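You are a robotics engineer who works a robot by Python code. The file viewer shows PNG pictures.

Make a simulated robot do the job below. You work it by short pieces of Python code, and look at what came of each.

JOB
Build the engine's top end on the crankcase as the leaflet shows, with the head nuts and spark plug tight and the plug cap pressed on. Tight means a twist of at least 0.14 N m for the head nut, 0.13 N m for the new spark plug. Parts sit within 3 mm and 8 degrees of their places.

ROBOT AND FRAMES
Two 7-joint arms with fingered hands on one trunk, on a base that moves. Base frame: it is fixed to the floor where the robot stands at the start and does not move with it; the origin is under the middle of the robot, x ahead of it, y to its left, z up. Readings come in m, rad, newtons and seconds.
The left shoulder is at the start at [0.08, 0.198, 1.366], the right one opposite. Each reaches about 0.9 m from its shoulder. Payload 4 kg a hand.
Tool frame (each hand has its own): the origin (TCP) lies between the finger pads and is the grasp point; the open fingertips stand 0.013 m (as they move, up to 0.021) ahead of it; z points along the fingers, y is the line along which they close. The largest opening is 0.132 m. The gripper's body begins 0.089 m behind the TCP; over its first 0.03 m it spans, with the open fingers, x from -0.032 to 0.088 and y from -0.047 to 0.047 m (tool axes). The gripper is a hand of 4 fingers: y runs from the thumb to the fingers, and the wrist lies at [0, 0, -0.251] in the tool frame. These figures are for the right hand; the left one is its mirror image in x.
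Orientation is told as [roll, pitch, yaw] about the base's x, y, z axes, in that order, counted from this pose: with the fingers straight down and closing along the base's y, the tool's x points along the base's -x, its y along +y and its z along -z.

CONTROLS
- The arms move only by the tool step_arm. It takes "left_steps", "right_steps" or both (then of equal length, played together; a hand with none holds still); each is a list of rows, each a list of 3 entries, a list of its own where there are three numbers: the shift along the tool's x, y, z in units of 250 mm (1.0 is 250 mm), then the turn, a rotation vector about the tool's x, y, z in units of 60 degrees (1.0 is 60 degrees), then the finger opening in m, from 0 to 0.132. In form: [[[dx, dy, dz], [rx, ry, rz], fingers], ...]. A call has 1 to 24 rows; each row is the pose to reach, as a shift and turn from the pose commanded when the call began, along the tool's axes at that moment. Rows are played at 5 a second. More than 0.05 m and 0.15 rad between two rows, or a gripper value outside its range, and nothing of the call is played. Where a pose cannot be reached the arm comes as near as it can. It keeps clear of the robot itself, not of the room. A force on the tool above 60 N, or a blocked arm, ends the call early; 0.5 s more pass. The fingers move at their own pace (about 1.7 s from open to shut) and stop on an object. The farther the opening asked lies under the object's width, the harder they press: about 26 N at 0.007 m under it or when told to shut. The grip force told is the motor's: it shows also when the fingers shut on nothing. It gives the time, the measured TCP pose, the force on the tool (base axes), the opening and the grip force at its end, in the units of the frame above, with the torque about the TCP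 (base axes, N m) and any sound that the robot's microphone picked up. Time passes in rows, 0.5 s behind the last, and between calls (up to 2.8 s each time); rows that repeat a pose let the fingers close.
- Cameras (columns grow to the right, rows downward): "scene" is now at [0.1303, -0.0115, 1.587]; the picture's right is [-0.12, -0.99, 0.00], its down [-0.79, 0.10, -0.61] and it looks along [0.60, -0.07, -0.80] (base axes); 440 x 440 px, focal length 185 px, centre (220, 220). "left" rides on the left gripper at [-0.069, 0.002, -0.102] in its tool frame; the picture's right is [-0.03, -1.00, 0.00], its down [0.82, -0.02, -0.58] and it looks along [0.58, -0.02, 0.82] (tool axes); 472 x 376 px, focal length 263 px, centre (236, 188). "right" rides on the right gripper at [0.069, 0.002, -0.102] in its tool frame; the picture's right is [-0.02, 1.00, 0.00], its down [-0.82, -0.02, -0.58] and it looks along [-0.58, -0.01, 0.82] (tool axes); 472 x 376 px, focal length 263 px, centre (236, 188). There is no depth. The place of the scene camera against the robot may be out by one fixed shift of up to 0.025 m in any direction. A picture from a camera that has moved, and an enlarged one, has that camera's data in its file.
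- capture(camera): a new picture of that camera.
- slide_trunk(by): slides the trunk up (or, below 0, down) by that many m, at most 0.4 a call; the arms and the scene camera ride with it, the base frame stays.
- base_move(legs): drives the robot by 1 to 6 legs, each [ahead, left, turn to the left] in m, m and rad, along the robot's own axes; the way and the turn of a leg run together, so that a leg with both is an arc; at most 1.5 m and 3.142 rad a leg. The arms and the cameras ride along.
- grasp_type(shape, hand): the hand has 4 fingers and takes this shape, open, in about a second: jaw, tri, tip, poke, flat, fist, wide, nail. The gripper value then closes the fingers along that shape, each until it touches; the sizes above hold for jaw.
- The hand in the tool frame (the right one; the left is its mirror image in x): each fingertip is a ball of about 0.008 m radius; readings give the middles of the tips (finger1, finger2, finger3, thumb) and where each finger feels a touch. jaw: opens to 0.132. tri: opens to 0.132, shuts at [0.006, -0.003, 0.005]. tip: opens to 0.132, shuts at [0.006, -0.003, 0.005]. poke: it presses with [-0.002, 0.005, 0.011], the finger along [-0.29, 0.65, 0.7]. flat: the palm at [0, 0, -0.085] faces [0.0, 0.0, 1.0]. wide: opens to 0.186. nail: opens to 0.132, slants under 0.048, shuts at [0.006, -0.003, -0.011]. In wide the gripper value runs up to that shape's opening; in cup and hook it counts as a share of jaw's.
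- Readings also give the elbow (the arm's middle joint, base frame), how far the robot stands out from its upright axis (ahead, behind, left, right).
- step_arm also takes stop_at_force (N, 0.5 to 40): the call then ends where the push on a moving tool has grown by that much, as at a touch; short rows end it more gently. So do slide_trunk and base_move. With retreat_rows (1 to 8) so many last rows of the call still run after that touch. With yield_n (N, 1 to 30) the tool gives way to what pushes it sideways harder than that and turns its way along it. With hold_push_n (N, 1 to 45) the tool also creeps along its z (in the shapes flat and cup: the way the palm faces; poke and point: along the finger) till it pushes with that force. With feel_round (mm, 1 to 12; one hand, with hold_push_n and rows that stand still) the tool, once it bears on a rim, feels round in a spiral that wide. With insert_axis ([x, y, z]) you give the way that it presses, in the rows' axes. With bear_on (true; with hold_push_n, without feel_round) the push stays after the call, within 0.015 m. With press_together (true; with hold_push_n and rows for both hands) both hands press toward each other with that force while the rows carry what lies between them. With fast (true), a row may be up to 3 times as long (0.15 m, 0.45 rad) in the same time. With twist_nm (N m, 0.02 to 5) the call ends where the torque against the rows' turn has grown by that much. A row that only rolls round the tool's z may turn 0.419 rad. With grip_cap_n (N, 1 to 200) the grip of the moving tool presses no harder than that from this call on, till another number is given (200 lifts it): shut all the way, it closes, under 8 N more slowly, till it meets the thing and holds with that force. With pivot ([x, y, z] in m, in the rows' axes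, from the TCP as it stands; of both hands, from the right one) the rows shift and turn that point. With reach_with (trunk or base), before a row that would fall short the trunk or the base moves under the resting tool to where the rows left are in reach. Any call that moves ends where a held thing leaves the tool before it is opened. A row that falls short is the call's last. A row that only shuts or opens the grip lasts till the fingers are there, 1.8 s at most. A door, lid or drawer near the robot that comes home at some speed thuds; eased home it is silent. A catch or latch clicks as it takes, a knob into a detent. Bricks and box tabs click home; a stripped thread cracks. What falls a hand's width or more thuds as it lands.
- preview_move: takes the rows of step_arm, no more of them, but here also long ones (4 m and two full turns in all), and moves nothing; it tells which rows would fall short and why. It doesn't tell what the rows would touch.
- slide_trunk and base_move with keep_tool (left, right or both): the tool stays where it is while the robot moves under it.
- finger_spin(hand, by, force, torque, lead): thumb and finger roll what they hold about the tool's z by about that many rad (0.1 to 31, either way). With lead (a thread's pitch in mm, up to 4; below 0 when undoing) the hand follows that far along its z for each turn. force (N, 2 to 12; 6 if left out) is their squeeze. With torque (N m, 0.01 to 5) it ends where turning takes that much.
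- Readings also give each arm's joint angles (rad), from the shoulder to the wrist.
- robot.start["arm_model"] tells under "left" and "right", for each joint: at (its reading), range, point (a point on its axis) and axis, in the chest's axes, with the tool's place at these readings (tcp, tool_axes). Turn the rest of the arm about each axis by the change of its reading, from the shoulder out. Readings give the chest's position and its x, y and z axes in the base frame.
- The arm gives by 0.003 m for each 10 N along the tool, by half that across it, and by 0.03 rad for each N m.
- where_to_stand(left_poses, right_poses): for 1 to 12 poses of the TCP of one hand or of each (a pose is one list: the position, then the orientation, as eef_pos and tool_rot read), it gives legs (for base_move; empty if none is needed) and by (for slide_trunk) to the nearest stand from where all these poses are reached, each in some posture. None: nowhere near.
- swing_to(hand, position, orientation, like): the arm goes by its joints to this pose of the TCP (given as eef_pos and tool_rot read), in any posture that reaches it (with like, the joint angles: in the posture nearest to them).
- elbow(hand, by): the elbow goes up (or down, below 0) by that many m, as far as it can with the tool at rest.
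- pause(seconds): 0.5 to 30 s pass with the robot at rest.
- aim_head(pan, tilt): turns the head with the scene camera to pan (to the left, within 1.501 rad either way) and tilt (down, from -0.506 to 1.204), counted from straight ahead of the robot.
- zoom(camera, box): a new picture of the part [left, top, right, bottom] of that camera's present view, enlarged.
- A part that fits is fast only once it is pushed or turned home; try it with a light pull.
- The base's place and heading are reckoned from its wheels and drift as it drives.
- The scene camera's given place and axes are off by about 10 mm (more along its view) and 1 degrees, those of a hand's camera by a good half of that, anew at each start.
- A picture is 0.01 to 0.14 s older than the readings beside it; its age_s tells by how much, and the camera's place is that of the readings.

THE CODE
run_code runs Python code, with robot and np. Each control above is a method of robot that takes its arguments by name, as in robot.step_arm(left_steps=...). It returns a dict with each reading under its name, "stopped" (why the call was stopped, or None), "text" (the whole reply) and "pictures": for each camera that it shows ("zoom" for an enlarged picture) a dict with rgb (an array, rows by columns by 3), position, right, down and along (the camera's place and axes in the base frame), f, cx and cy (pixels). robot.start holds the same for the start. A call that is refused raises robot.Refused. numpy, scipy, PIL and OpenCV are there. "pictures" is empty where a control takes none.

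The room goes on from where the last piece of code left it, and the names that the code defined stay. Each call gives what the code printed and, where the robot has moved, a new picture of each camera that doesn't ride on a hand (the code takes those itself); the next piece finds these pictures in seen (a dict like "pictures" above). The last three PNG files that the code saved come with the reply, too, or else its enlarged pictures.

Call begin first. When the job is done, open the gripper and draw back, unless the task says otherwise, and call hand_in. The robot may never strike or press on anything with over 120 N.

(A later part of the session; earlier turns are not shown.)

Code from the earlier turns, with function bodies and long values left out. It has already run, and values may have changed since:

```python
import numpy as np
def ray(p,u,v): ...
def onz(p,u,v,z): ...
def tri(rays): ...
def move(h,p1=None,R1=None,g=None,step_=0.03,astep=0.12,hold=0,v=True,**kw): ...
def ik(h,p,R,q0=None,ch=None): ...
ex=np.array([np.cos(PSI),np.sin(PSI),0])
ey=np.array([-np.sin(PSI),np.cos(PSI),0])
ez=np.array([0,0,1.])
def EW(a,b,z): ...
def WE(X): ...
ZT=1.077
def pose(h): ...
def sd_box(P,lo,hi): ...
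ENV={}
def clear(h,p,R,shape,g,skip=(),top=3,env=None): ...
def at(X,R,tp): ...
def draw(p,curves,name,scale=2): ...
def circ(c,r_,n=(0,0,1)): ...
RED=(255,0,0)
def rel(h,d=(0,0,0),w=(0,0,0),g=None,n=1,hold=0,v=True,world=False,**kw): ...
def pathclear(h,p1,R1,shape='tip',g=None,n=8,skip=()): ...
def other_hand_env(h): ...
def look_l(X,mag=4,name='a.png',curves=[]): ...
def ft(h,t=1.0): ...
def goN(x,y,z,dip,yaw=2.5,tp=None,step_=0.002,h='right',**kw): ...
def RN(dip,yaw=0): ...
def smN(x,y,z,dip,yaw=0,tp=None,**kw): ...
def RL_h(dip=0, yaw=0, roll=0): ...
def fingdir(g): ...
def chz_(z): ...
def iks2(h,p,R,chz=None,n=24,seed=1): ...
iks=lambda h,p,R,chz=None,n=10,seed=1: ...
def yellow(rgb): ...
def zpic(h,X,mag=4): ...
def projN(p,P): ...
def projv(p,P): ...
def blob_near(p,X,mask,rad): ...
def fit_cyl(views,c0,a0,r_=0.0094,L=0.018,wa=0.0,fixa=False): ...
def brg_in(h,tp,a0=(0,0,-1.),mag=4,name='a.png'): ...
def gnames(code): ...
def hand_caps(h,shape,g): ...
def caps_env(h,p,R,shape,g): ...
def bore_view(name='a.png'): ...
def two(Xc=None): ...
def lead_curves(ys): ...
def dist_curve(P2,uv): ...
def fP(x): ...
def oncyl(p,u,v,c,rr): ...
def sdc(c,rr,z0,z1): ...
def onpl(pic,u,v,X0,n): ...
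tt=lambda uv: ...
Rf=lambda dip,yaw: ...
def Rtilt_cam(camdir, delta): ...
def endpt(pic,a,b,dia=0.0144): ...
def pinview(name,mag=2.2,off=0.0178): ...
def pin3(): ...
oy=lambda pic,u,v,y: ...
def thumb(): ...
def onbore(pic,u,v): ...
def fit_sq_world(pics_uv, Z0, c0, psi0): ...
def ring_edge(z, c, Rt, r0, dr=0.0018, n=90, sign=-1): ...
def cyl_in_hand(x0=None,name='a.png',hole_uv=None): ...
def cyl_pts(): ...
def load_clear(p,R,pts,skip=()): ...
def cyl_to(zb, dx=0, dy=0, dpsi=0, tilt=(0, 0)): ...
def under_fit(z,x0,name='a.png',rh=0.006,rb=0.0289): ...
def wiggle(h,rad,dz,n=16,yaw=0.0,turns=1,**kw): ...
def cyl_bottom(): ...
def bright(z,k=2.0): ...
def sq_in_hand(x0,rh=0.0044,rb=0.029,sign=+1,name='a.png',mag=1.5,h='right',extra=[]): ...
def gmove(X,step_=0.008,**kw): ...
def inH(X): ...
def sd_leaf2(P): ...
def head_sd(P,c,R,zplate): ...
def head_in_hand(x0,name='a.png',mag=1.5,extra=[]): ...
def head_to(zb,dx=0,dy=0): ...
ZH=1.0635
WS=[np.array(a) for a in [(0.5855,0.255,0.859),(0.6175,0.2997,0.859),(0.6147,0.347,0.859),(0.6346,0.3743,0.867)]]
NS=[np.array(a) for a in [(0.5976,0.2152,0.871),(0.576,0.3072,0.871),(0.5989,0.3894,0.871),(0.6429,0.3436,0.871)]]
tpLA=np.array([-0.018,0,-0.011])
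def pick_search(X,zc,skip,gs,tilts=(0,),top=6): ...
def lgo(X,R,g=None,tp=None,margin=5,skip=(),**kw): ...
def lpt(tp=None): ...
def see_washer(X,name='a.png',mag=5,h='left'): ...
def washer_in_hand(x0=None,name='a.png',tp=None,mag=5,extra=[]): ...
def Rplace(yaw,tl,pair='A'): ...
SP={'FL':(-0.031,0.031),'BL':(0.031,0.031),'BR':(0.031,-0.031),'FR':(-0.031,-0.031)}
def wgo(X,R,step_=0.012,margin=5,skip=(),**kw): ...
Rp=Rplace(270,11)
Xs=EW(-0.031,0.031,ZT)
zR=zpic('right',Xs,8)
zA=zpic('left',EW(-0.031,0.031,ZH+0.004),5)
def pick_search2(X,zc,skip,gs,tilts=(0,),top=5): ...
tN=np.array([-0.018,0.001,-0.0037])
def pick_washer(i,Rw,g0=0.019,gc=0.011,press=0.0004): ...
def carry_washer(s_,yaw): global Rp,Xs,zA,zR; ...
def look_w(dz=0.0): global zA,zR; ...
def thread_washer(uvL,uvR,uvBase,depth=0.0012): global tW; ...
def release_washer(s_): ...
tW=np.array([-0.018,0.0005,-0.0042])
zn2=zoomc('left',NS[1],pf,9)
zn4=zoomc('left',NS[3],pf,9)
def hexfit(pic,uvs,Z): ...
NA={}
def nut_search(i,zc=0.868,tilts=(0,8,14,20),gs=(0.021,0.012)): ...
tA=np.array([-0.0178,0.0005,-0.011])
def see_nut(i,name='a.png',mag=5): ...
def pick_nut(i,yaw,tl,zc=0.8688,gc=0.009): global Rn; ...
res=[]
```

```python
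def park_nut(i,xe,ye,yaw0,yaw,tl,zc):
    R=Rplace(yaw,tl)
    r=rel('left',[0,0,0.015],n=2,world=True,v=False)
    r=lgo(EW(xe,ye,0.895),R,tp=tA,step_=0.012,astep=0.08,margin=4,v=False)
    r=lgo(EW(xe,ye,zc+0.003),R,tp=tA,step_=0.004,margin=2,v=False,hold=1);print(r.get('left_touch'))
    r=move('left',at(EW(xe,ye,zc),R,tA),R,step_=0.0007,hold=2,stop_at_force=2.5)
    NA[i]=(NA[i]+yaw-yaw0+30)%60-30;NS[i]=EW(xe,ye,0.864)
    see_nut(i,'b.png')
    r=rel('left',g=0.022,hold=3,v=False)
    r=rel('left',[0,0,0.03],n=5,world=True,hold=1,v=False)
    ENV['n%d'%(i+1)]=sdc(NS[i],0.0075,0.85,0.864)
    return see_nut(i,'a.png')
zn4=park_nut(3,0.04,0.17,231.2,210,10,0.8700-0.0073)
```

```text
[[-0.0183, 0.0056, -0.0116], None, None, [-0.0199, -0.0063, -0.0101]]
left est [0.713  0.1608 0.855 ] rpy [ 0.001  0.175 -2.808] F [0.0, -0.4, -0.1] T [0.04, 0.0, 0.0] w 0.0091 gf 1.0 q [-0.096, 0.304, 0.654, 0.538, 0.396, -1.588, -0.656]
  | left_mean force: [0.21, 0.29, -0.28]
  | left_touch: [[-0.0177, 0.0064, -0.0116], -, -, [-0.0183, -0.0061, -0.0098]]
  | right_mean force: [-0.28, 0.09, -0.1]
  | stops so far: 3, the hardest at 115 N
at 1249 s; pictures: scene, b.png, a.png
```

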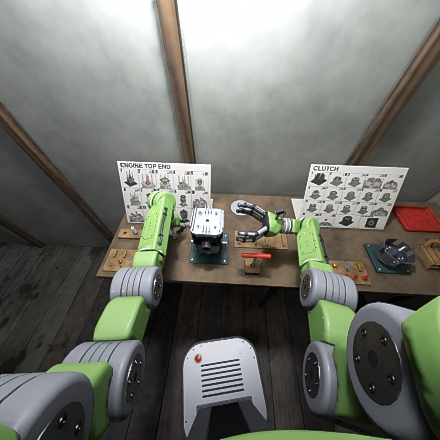

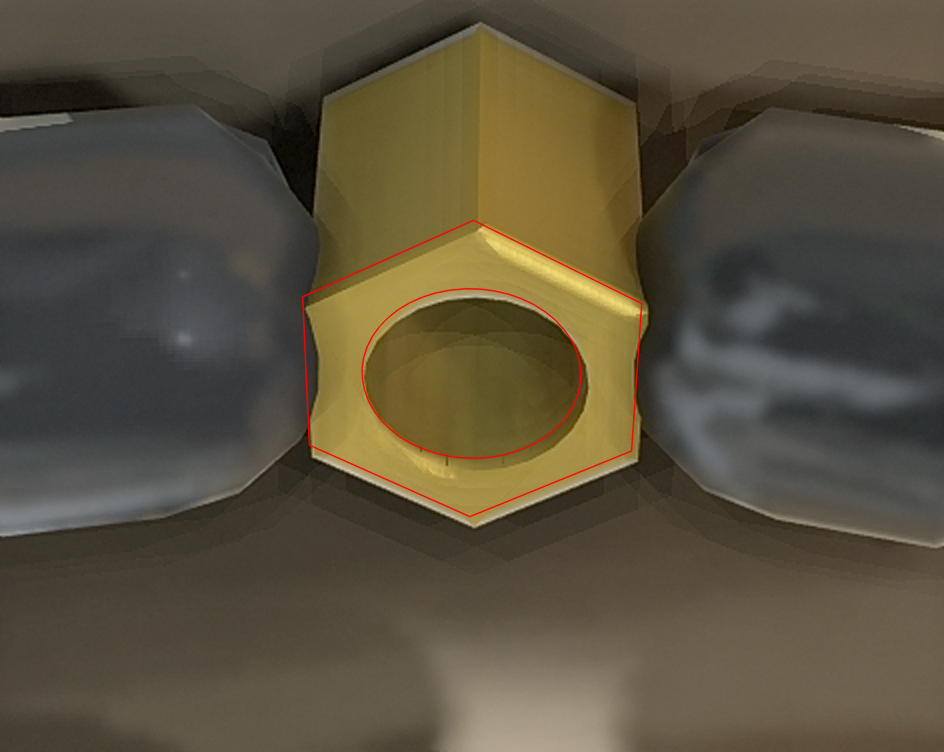

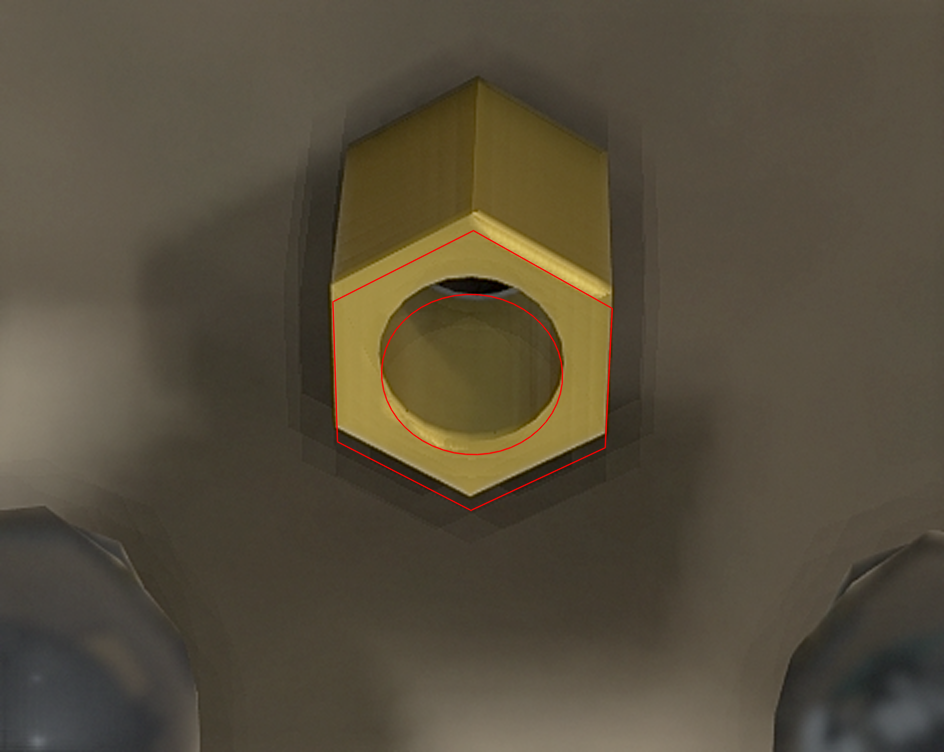

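```python
NS[3]=onz(zn4,472/2,358/2,0.864);print(WE(NS[3]),NA[3])
r=rel('left',[0,0,0.03],n=2,world=True,v=False)
pick_nut(1,187.1,14)
```

```text
[0.0392 0.1695 0.864 ] -29.965433586186634
left est [0.5959 0.3056 0.8649] rpy [-0.002  0.237  3.073] F [0.3, -0.3, -0.2] T [0.01, 0.01, -0.03] w 0.0219 gf 0.0 q [0.293, -0.3, 0.96, 0.997, 0.609, -1.717, -1.408]
STOPPED: stopped in row 8 (left hand): the force on the tool changed by as much as was asked; the commanded pose now lies on the row's line, as far along as the tool got
  | left_touch: [-, -, -, [-0.0224, -0.0307, -0.0075]]
  | stops so far: 3, the hardest at 115 N
  | stopped in row 8 (left hand): the force on the tool changed by as much as was asked; the commanded pose now lies on the row's line, as far along as the tool got
left est [0.5951 0.3055 0.8646] rpy [-0.001  0.239  3.071] F [-1.2, -0.1, 0.8] T [-0.02, 0.01, 0.0] w 0.0085 gf 1.0 q [0.295, -0.3, 0.96, 0.995, 0.609, -1.716, -1.41]
  | left_mean force: [0.04, 0.12, 0.62]
  | left_touch: [[-0.0181, 0.0068, -0.0108], -, -, [-0.019, -0.0077, -0.0111]]
  | right_mean force: [0.07, -0.07, -0.06]
  | stops so far: 3, the hardest at 115 N
[[-0.018, 0.0115, -0.0109], [0.0184, 0.0109, -0.0112], [0.0179, -0.0108, -0.0109], [-0.0188, -0.0142, -0.0113]]
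left est [0.5949 0.3057 0.8765] rpy [-0.001  0.24   3.071] F [0.1, 0.1, 0.3] T [0.03, 0.0, -0.01] w 0.0095 gf 1.0 q [0.295, -0.312, 0.99, 1.007, 0.627, -1.752, -1.393]
  | left_mean force: [0.31, 0.18, -0.04]
  | left_touch: [[-0.0178, 0.0056, -0.0116], -, -, [-0.0186, -0.0069, -0.0109]]
  | right_mean force: [0.15, 0.1, 0.25]
  | stops so far: 3, the hardest at 115 N
at 1259 s; pictures: scene, c.png, b.png, a.png
```

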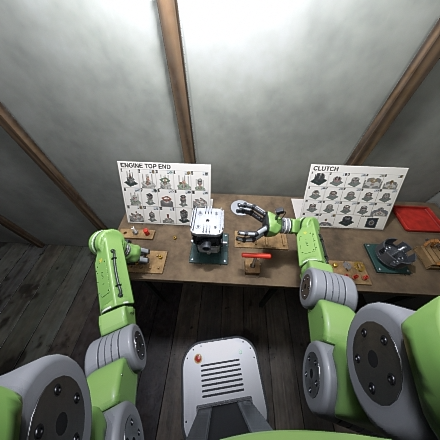

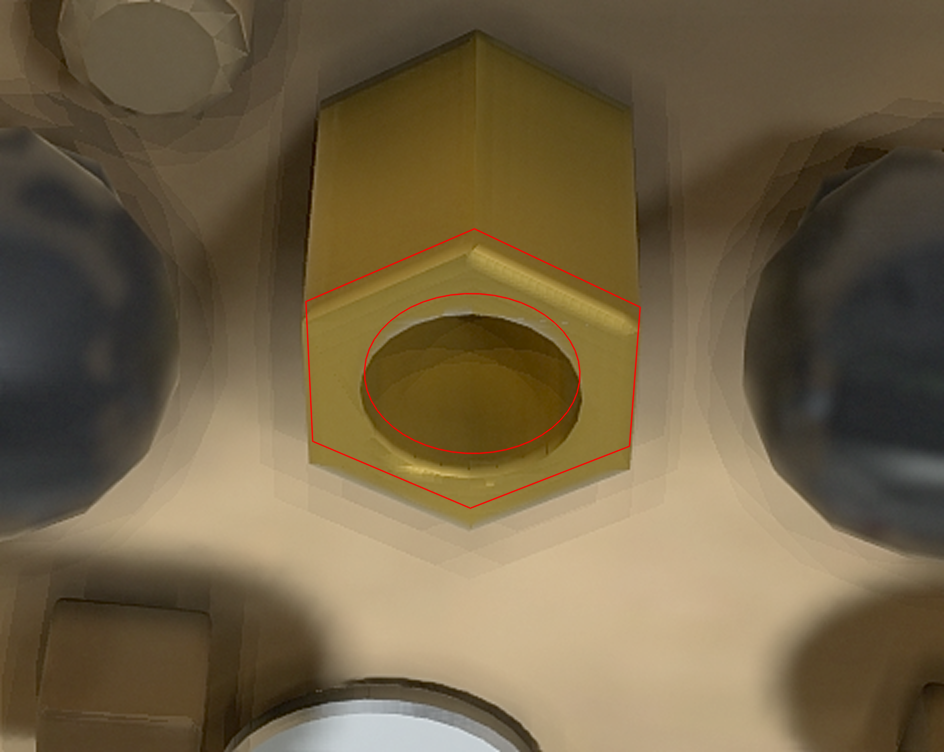

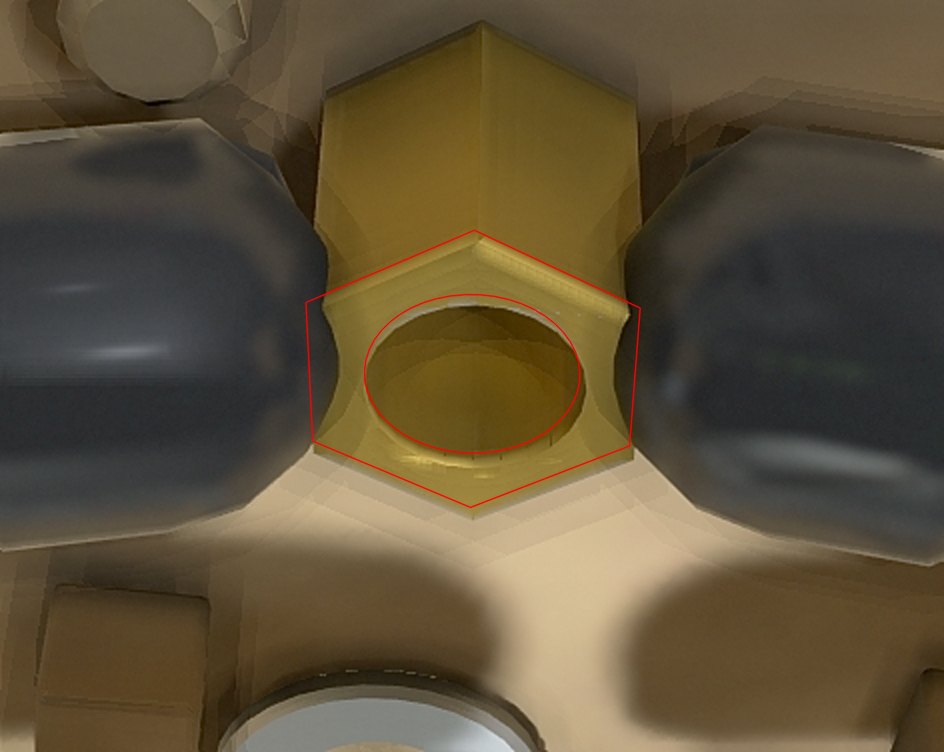

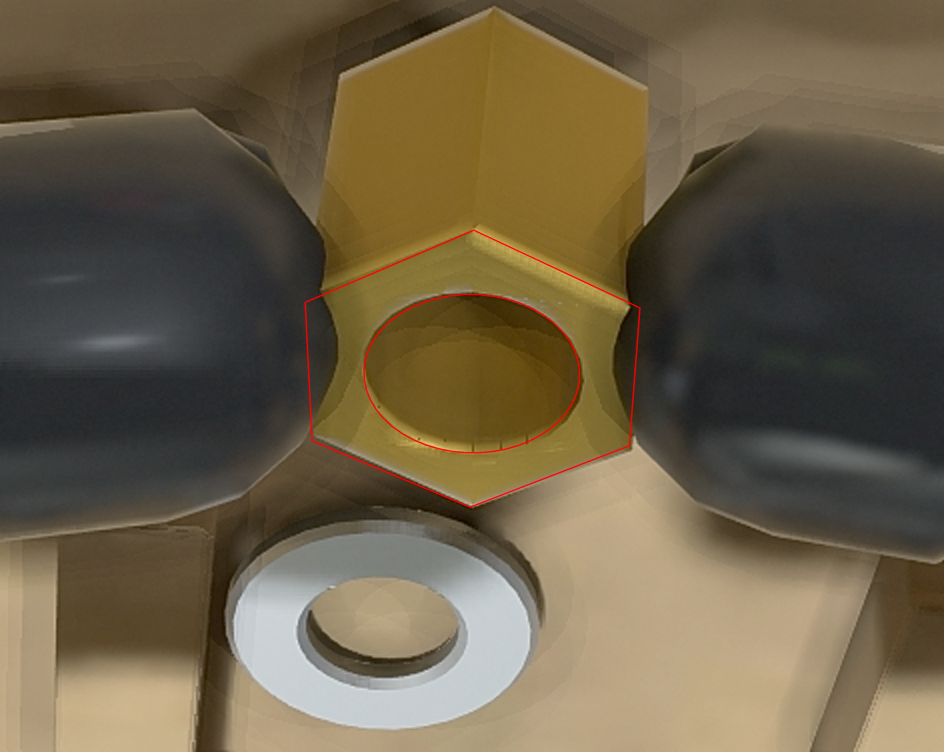

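```python
del ENV['n2']
zc_=lpt(tA)[2]-0.012;print(zc_)
res=[]
for xe,ye in [(-0.01,0.22),(-0.005,0.235),(-0.015,0.165),(-0.11,0.135),(-0.1,0.15),(0.0,0.25)]:
    for yaw in (187.1,210,240,270):
        R=Rplace(yaw,14);p=at(EW(xe,ye,zc_-0.007),R,tA)
        c=clear('left',p,R,'nail',0.024,('table',),1)[0];q,e=ik('left',p,R)
        res.append((c[0],xe,ye,yaw,c[1:],round(e,3),np.round(q[[1,3,5,6]],2)))
res.sort(key=lambda a:-a[0])
for r_ in res[:6]: print(r_)
b_=[r_ for r_ in res if r_[6][0]>-0.3 and r_[5]<0.002][0];print(b_)
if b_[0]>6: zn2=park_nut(1,b_[1],b_[2],187.1,b_[3],14,zc_-0.0070)
```

```text
0.870986830504111
(17.6, -0.11, 0.135, 270, ('board', 'dist'), np.float64(0.0), array([-0.4 ,  0.82, -1.93,  0.67]))
(13.4, -0.11, 0.135, 240, ('board', 'dist'), np.float64(0.0), array([-0.47,  0.96, -1.8 ,  0.07]))
(11.1, -0.11, 0.135, 187.1, ('baseplate', 'mid'), np.float64(0.0), array([-0.51,  1.1 , -1.67, -1.  ]))
(8.8, -0.015, 0.165, 187.1, ('board', 'dist'), np.float64(0.0), array([-0.08,  0.8 , -1.61, -1.08]))
(8.8, -0.11, 0.135, 210, ('baseplate', 'mid'), np.float64(0.0), array([-0.51,  1.06, -1.69, -0.54]))
(8.5, -0.1, 0.15, 270, ('board', 'dist'), np.float64(0.0), array([-0.35,  0.8 , -1.91,  0.62]))
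(8.8, -0.015, 0.165, 187.1, ('board', 'dist'), np.float64(0.0), array([-0.08,  0.8 , -1.61, -1.08]))
[[-0.0178, 0.0055, -0.0115], None, None, [-0.0199, -0.0071, -0.0107]]
left est [0.66   0.1588 0.8573] rpy [-0.001  0.245  3.077] F [0.0, 0.1, 0.5] T [0.0, 0.03, 0.02] w 0.0093 gf 1.0 q [-0.079, -0.079, 0.869, 0.803, 0.471, -1.607, -1.072]
  | left_mean force: [-0.13, -0.47, 0.15]
  | left_touch: [[-0.0184, 0.006, -0.0111], -, -, [-0.0189, -0.0065, -0.0113]]
  | right_mean force: [0.12, 0.09, 0.07]
  | stops so far: 3, the hardest at 115 N
at 1271 s; pictures: scene, b.png, a.png
```

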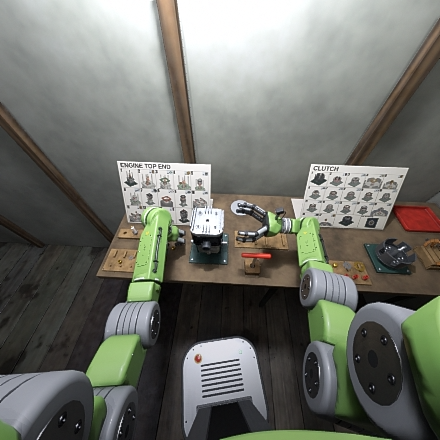

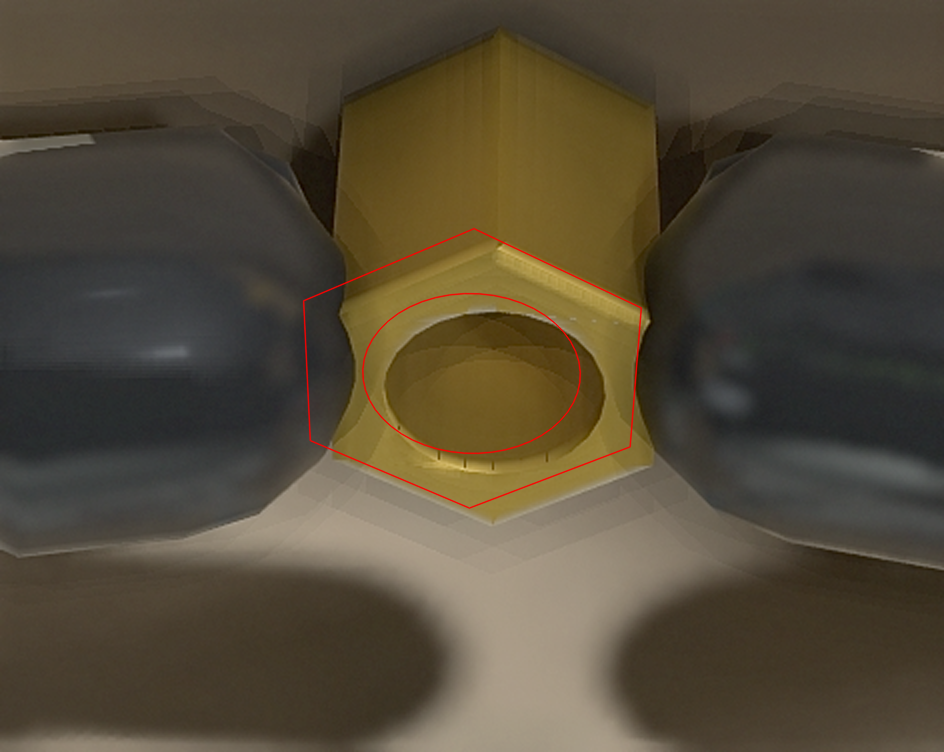

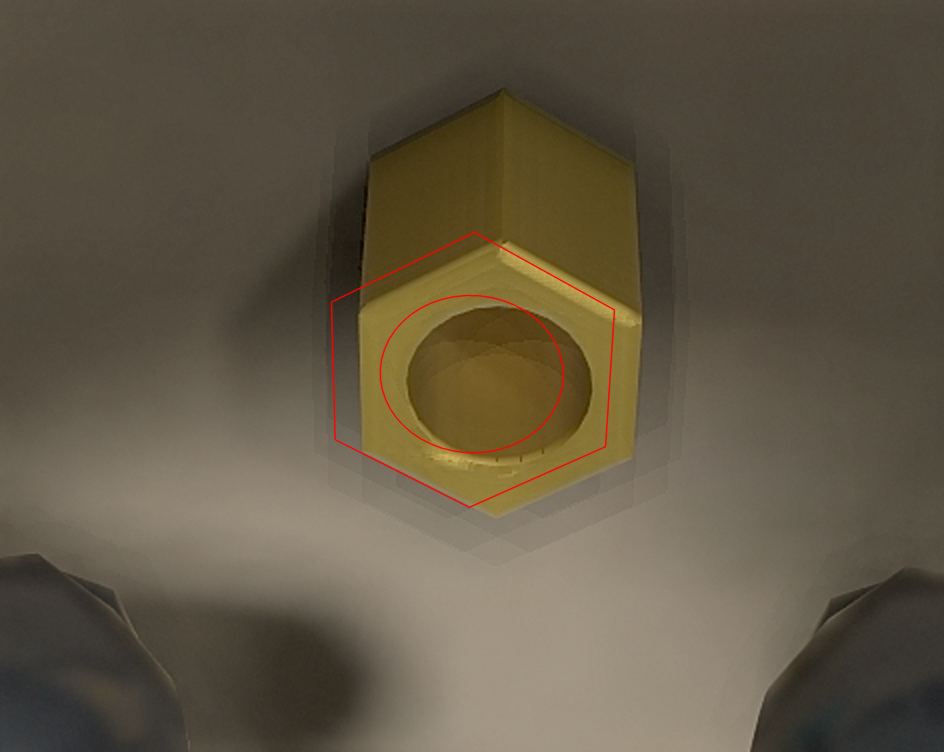

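```python
NS[1]=onz(zn2,499/2,384/2,0.864);ENV['n2']=sdc(NS[1],0.0075,0.85,0.864);print(WE(NS[1]),NA[1])
for i in (1,2):
    for tl in (0,9):
        print(i,tl,pick_search2(WS[i],0.857+0.0090,('w%d'%i,),(0.018,0.011),(tl,),4))
```

```text
[-0.0148  0.1663  0.864 ] 7.091342039661299
1 0 [(1.9, np.float64(90.0), 0, ('rail0', 'dist')), (1.3, np.float64(92.5), 0, ('rail0', 'dist')), (1.2, np.float64(87.5), 0, ('rail0', 'dist')), (0.7, np.float64(95.0), 0, ('rail0', 'dist'))]
1 9 [(2.0, np.float64(90.0), 9, ('rail0', 'dist')), (1.4, np.float64(92.5), 9, ('rail0', 'dist')), (1.3, np.float64(87.5), 9, ('rail0', 'dist')), (0.9, np.float64(95.0), 9, ('rail0', 'dist'))]
2 0 [(1.8, np.float64(102.5), 0, ('peg3', 'mid')), (1.5, np.float64(105.0), 0, ('peg3', 'mid')), (1.3, np.float64(107.5), 0, ('peg3', 'mid')), (1.2, np.float64(100.0), 0, ('w1', 'dist'))]
2 9 [(4.4, np.float64(97.5), 9, ('peg3', 'mid')), (4.0, np.float64(95.0), 9, ('rail1', 'dist')), (3.5, np.float64(100.0), 9, ('peg3', 'mid')), (3.4, np.float64(92.5), 9, ('rail1', 'dist'))]
at 1271 s; pictures: none, as the robot has not moved
```

```python
r=rel('left',[0,0,0.035],n=2,world=True,v=False)
Rw=Rplace(90,8)
for i,yw in ((1,90),(2,96)):
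    R_=Rplace(yw,8);print([(np.round(q,2).tolist(),c_[0]) for q,c_ in iks('left',at(WS[i],R_,tN),R_)], pathclear('left',at(WS[i]+ez*0.06,R_,tN),R_,'nail',0.026,14))
```

```text
[([0.25, 0.13, 0.69, 0.77, 0.8, -2.03, -2.9], 155)] ((40.3, 'cylE', 'prox'), np.float64(0.0))
[([0.35, 0.18, 0.66, 0.74, 0.79, -2.01, -2.91], 158)] ((43.4, 'cylE', 'prox'), np.float64(0.0))
at 1272 s; pictures: scene
```

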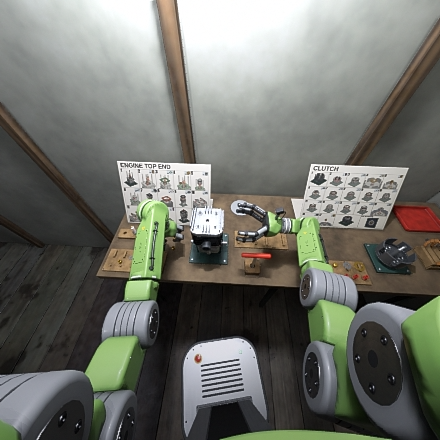

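```python
r=lgo(WS[1]+ez*0.06,Rw,tp=tN,g=0.024,v=False)
r=lgo(WS[1]+ez*0.02,Rw,tp=tN,g=0.024,hold=1,step_=0.012)
WS[1]=see_washer(WS[1],None)
pick_washer(1,Rw)
```

```text
left est [0.6146 0.2826 0.8781] rpy [0.    0.142 1.382] F [0.4, -0.2, -0.1] T [-0.04, 0.02, -0.02] w 0.0228 gf 0.0 q [0.26, 0.096, 0.749, 0.812, 0.862, -2.124, -2.843]
  | stops so far: 3, the hardest at 115 N
washer [-0.0637  0.2981  0.859 ] 60 0.18
washer [-0.0641  0.2987  0.859 ] 60 0.1
left est [0.6159 0.2829 0.8583] rpy [0.002 0.134 1.383] F [-1.1, 0.2, 0.3] T [0.0, -0.03, 0.03] w 0.0184 gf 0.0 q [0.251, 0.126, 0.682, 0.798, 0.806, -2.044, -2.887]
STOPPED: stopped in row 11 (left hand): the force on the tool changed by as much as was asked; the commanded pose now lies on the row's line, as far along as the tool got
  | left_touch: [-, -, -, [-0.0232, -0.0116, -0.0031]]
  | stops so far: 3, the hardest at 115 N
  | stopped in row 11 (left hand): the force on the tool changed by as much as was asked; the commanded pose now lies on the row's line, as far along as the tool got
F [0.59 0.7  1.92] tau [0.07, -0.04, -0.01] pos [-0.0621  0.2821  0.8584] rot [-0.001, 0.134, 1.383] w 0.0186 gf 0.1
  tips [[-0.0178, 0.017, -0.0112], [0.0182, 0.017, -0.011], [0.0174, -0.0172, -0.0107], [-0.0179, -0.0176, -0.0121]] [('left_touch', [None, None, None, [-0.0232, -0.0126, -0.0031]])]
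[-0.0631  0.3004  0.8595]
left est [0.6159 0.283  0.8581] rpy [0.002 0.134 1.383] F [0.2, -0.6, 0.7] T [0.04, 0.0, 0.01] w 0.0113 gf 3.0 q [0.251, 0.126, 0.681, 0.798, 0.806, -2.042, -2.889]
  | left_mean force: [0.55, -0.11, 1.01]
  | left_touch: [[-0.0181, 0.0092, -0.0037], -, -, [-0.0187, -0.0091, -0.0043]]
  | right_mean force: [0.0, 0.1, 0.05]
  | stops so far: 3, the hardest at 115 N
[[-0.0176, 0.0143, -0.0117], [0.018, 0.0112, -0.0114], [0.0171, -0.0107, -0.0124], [-0.0195, -0.0138, -0.0111]]
left est [0.6156 0.2825 0.8648] rpy [0.002 0.134 1.382] F [0.2, 0.0, 0.0] T [0.01, 0.05, 0.0] w 0.0115 gf 1.9 q [0.251, 0.122, 0.698, 0.799, 0.819, -2.063, -2.875]
  | left_mean force: [-0.01, -0.38, 0.03]
  | left_touch: [[-0.0185, 0.0094, -0.0046], -, -, [-0.0184, -0.009, -0.0031]]
  | right_mean force: [0.12, 0.21, 0.06]
  | stops so far: 3, the hardest at 115 N
[[-0.0176, 0.0143, -0.0117], [0.0185, 0.0114, -0.0115], [0.0183, -0.0118, -0.012], [-0.0195, -0.0138, -0.0111]]
at 1287 s; pictures: scene, c.png, b.png, a.png
```

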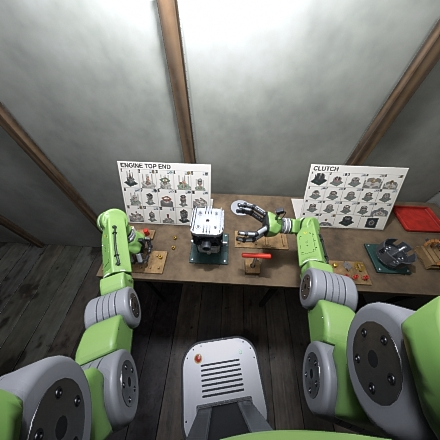

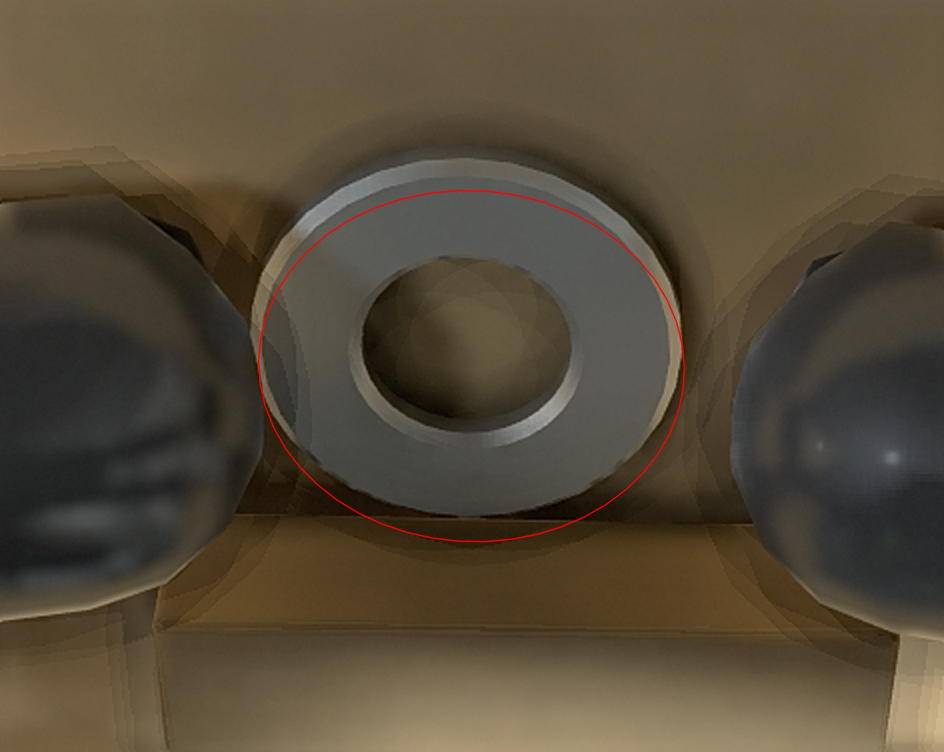

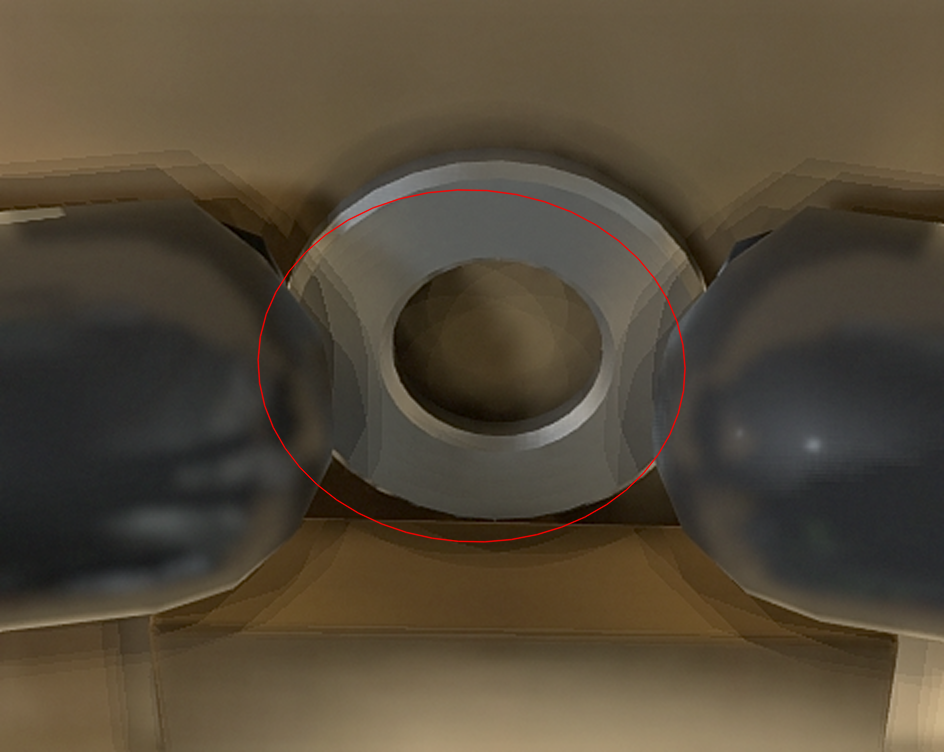

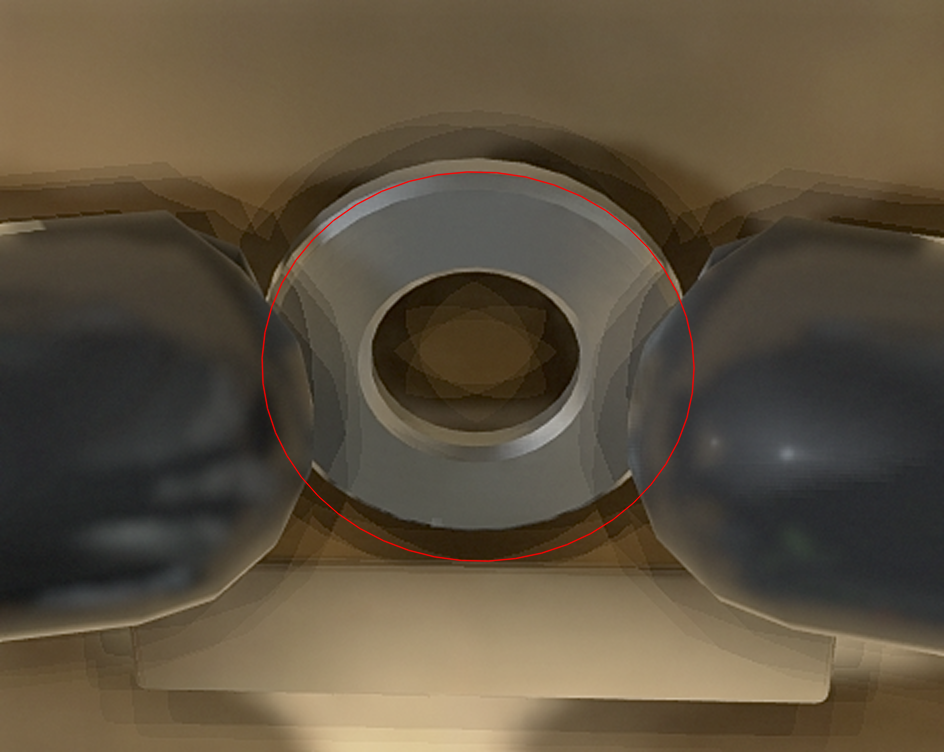

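```python
del ENV['w1']
ENV['rhand']=other_hand_env('left')
def carry_washer(s_,yaw):
    global Rp,Xs,zA,zR
    p,R=pose('left');X0=lpt(tW)
    wgo(X0+ez*0.035,R,0.008,margin=-5,skip=('w0','w1','w2','board'))
    Rp=Rplace(yaw,11)
    wgo(EW(-0.03,0.19,0.93),Rplace(yaw+8,8))
    wgo(EW(-0.01,0.175,1.105),Rp)
    wgo(EW(*SP[s_],1.105),Rp)
    wgo(EW(*SP[s_],ZT+0.009),Rp,0.005,hold=1)
    Xs=EW(*SP[s_],ZT);look_w(0.004)
carry_washer('BR',90)
```

```text
[-0.0626  0.2997  0.901 ] 0.0107 0.8 [[-0.0179, 0.0092, -0.0029], None, None, [-0.0181, -0.0093, -0.0027]]
[-0.0302  0.1903  0.93  ] 0.0107 0.3 [[-0.0179, 0.0085, -0.0029], None, None, [-0.0182, -0.0095, -0.0024]]
[-0.0102  0.1748  1.1048] 0.0107 0.2 [[-0.0178, 0.0094, -0.0026], None, None, [-0.0178, -0.0087, -0.0023]]
[ 0.0305 -0.0313  1.1038] 0.0107 0.2 [[-0.0182, 0.0089, -0.0035], None, None, [-0.0182, -0.0098, -0.003]]
[ 0.0311 -0.0315  1.0861] 0.0107 0.6 [[-0.0175, 0.0095, -0.0028], None, None, [-0.0174, -0.009, -0.0026]]
at 1301 s; pictures: scene, a.png, b.png
```

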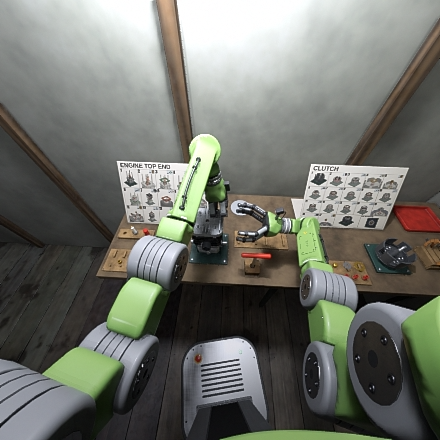

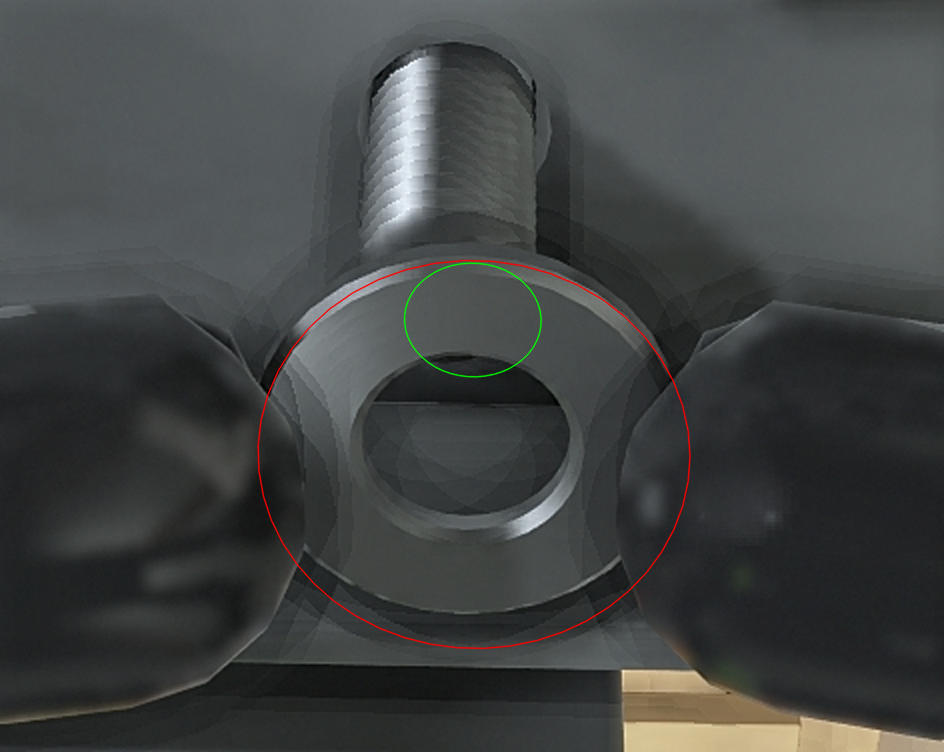

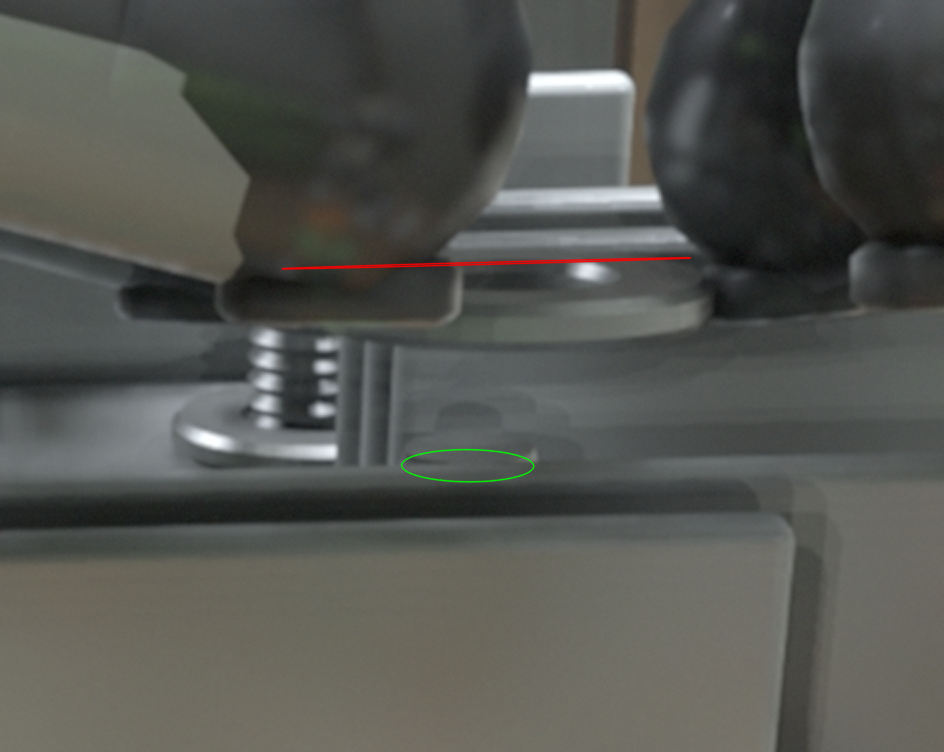

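```python
def thread_washer(uvL,uvR,uvBase,depth=0.0012,wb=0.85):
    global tW
    Y,e_=tri([ray(zA,uvL[0]/2,uvL[1]/2),ray(zR,uvR[0]/2,uvR[1]/2)]);Yl=onz(zA,uvL[0]/2,uvL[1]/2,Y[2])
    Bs=onz(zA,uvBase[0]/2,uvBase[1]/2,ZH);print('washer',np.round(WE(Yl),4),e_,'stud base',np.round(WE(Bs),4))
    p,R=pose('left');tW=R.T@(Yl-p);print('tW',tW)
    tgt=wb*Bs+(1-wb)*Xs;tgt[2]=ZT
    r=move('left',at(tgt+ez*0.0045,R,tW),R,step_=0.002,hold=2,v=False)
    r=move('left',at(tgt-ez*depth,R,tW),R,step_=0.0007,hold=2,stop_at_force=2.5)
    print(WE(lpt(tW)));look_w()
thread_washer((466,447),(505,277),(453,122))
```

```text
washer [ 0.0308 -0.0314  1.0854] [0.0006646967542950824, 0.0006646967542951732] stud base [ 0.0299 -0.0293  1.0635]
tW [-0.0184  0.0009 -0.0036]
left est [ 0.6448 -0.0589  1.076 ] rpy [-0.     0.193  1.382] F [0.5, -0.6, 0.1] T [0.0, -0.07, 0.02] w 0.0107 gf 0.5 q [-0.398, 0.377, 1.119, 0.414, 1.082, -2.365, -1.984]
  | left_mean force: [-0.28, -0.01, 0.11]
  | left_touch: [[-0.0176, 0.01, -0.0027], -, -, [-0.0171, -0.0094, -0.003]]
  | right_mean force: [0.0, -0.28, 0.01]
  | stops so far: 3, the hardest at 115 N
[ 0.03   -0.0295  1.0759]
at 1304 s; pictures: scene, a.png, b.png
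```

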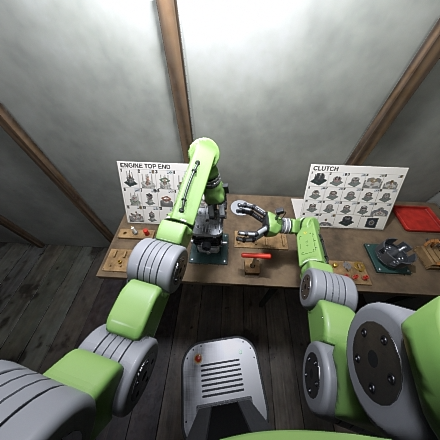

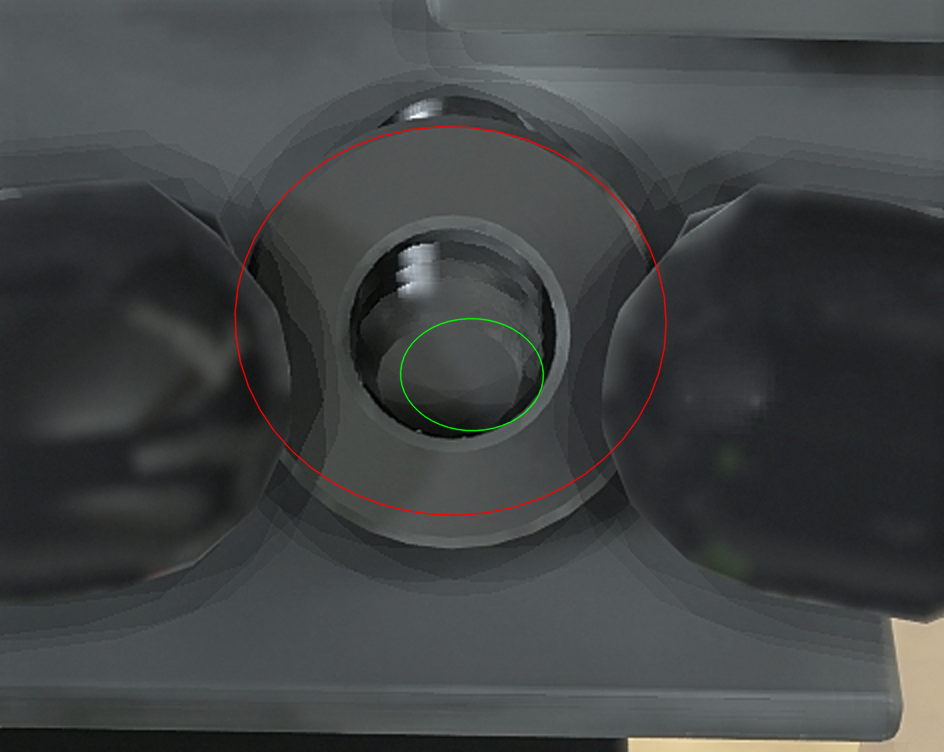

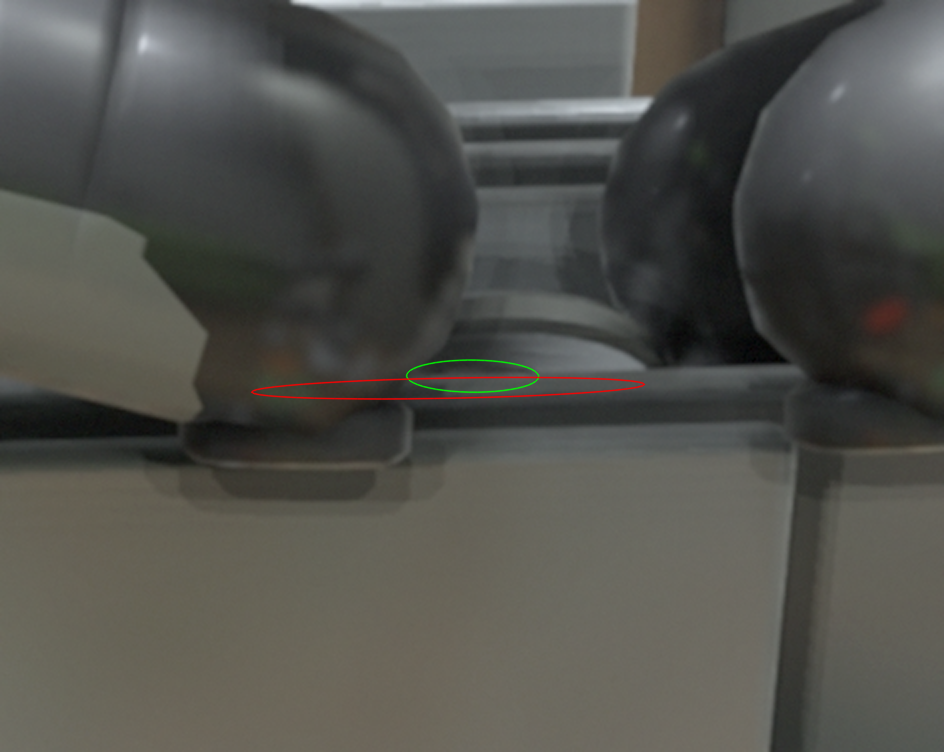

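```python
p,R=pose('left')
r=move('left',p+ez*0.0012-ey*0.0018,R,step_=0.0006,hold=2,v=False)
p,R=pose('left')
r=move('left',p-ez*0.0013,R,step_=0.0005,hold=2,stop_at_force=2.5)
print(WE(lpt(tW)));look_w()
```

```text
left est [ 0.6444 -0.0602  1.0758] rpy [-0.001  0.193  1.382] F [-0.1, -0.6, 0.5] T [0.0, -0.01, 0.01] w 0.0106 gf 0.6 q [-0.401, 0.377, 1.117, 0.414, 1.08, -2.361, -1.983]
  | left_mean force: [-0.4, 0.02, -0.01]
  | left_touch: [[-0.0183, 0.0089, -0.0028], -, -, [-0.0183, -0.0093, -0.0037]]
  | right_mean force: [-0.23, 0.13, -0.15]
  | stops so far: 3, the hardest at 115 N
[ 0.0298 -0.0309  1.0758]
at 1307 s; pictures: scene, a.png, b.png
```

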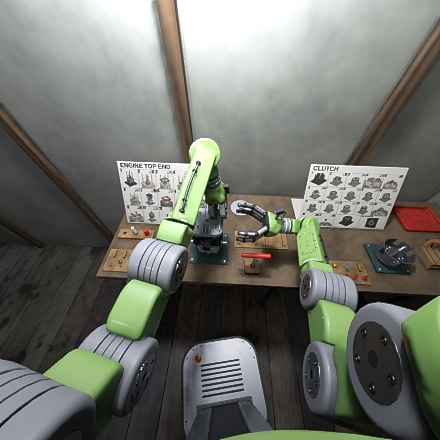

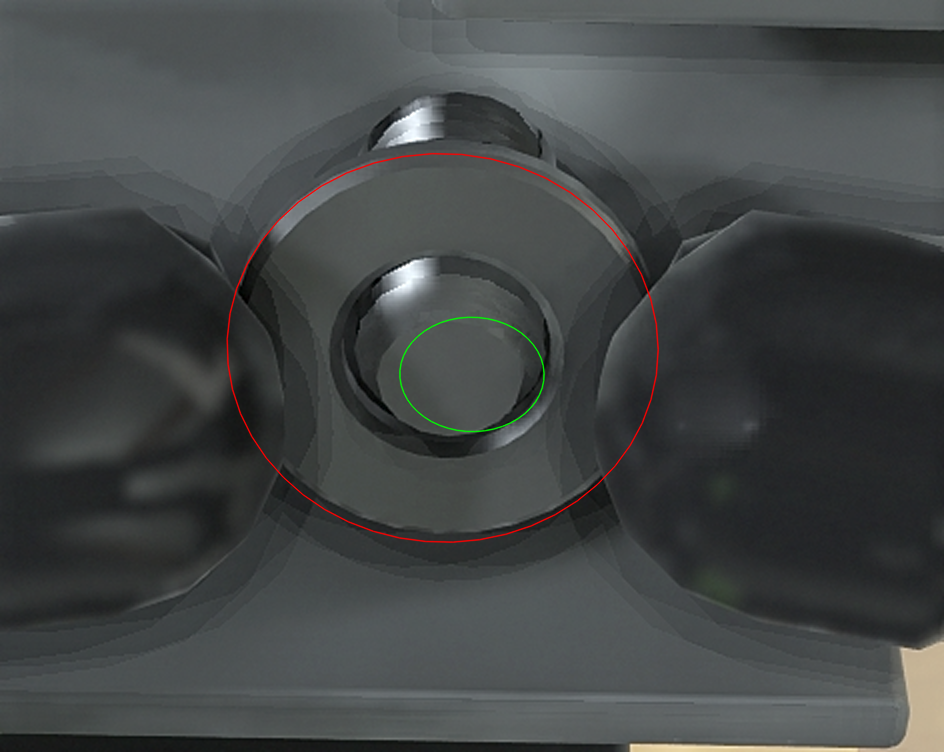

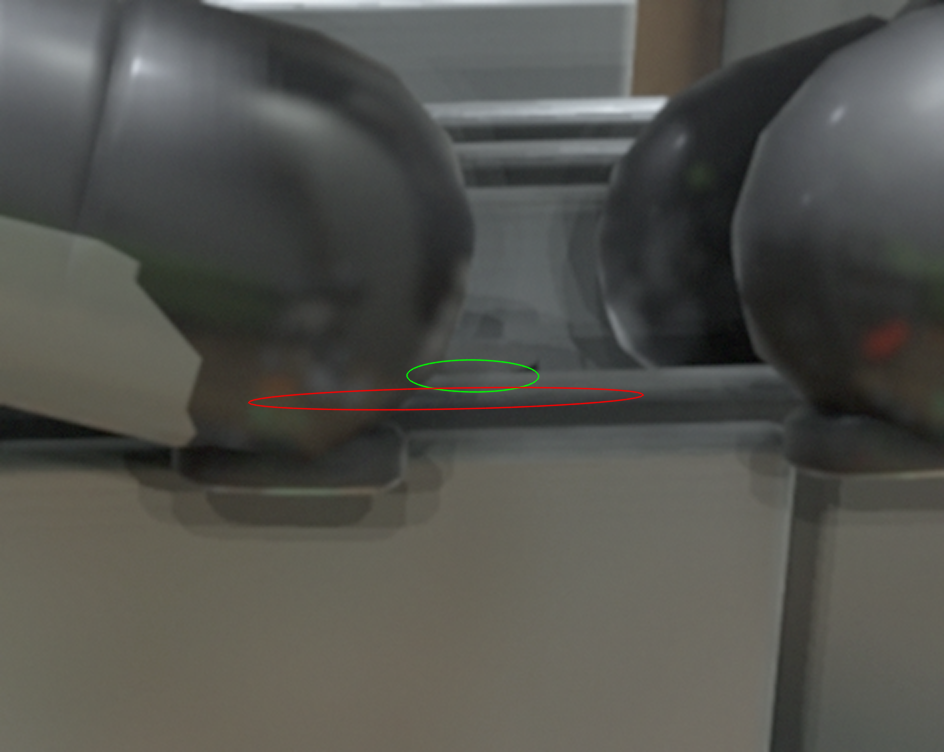

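```python
release_washer('BR')
tW=np.array([-0.018,0.0006,-0.0040])
Rw=Rplace(96,8)
r=lgo(EW(-0.01,0.175,1.115),Rp,tp=tN,g=0.024,v=False)
r=lgo(WS[2]+ez*0.06,Rw,tp=tN,g=0.024,v=False)
r=lgo(WS[2]+ez*0.02,Rw,tp=tN,g=0.024,hold=1,step_=0.012)
WS[2]=see_washer(WS[2],'c.png',mag=4)
```

```text
None
left est [0.6137 0.3286 0.8779] rpy [-0.003  0.137  1.487] F [-0.2, -0.1, 0.7] T [0.0, -0.03, 0.01] w 0.0237 gf 0.1 q [0.351, 0.11, 0.801, 0.707, 0.815, -2.053, -2.871]
  | stops so far: 3, the hardest at 115 N
washer [-0.0753  0.3446  0.859 ] 60 0.12
at 1316 s; pictures: scene, a.png, b.png, c.png
```

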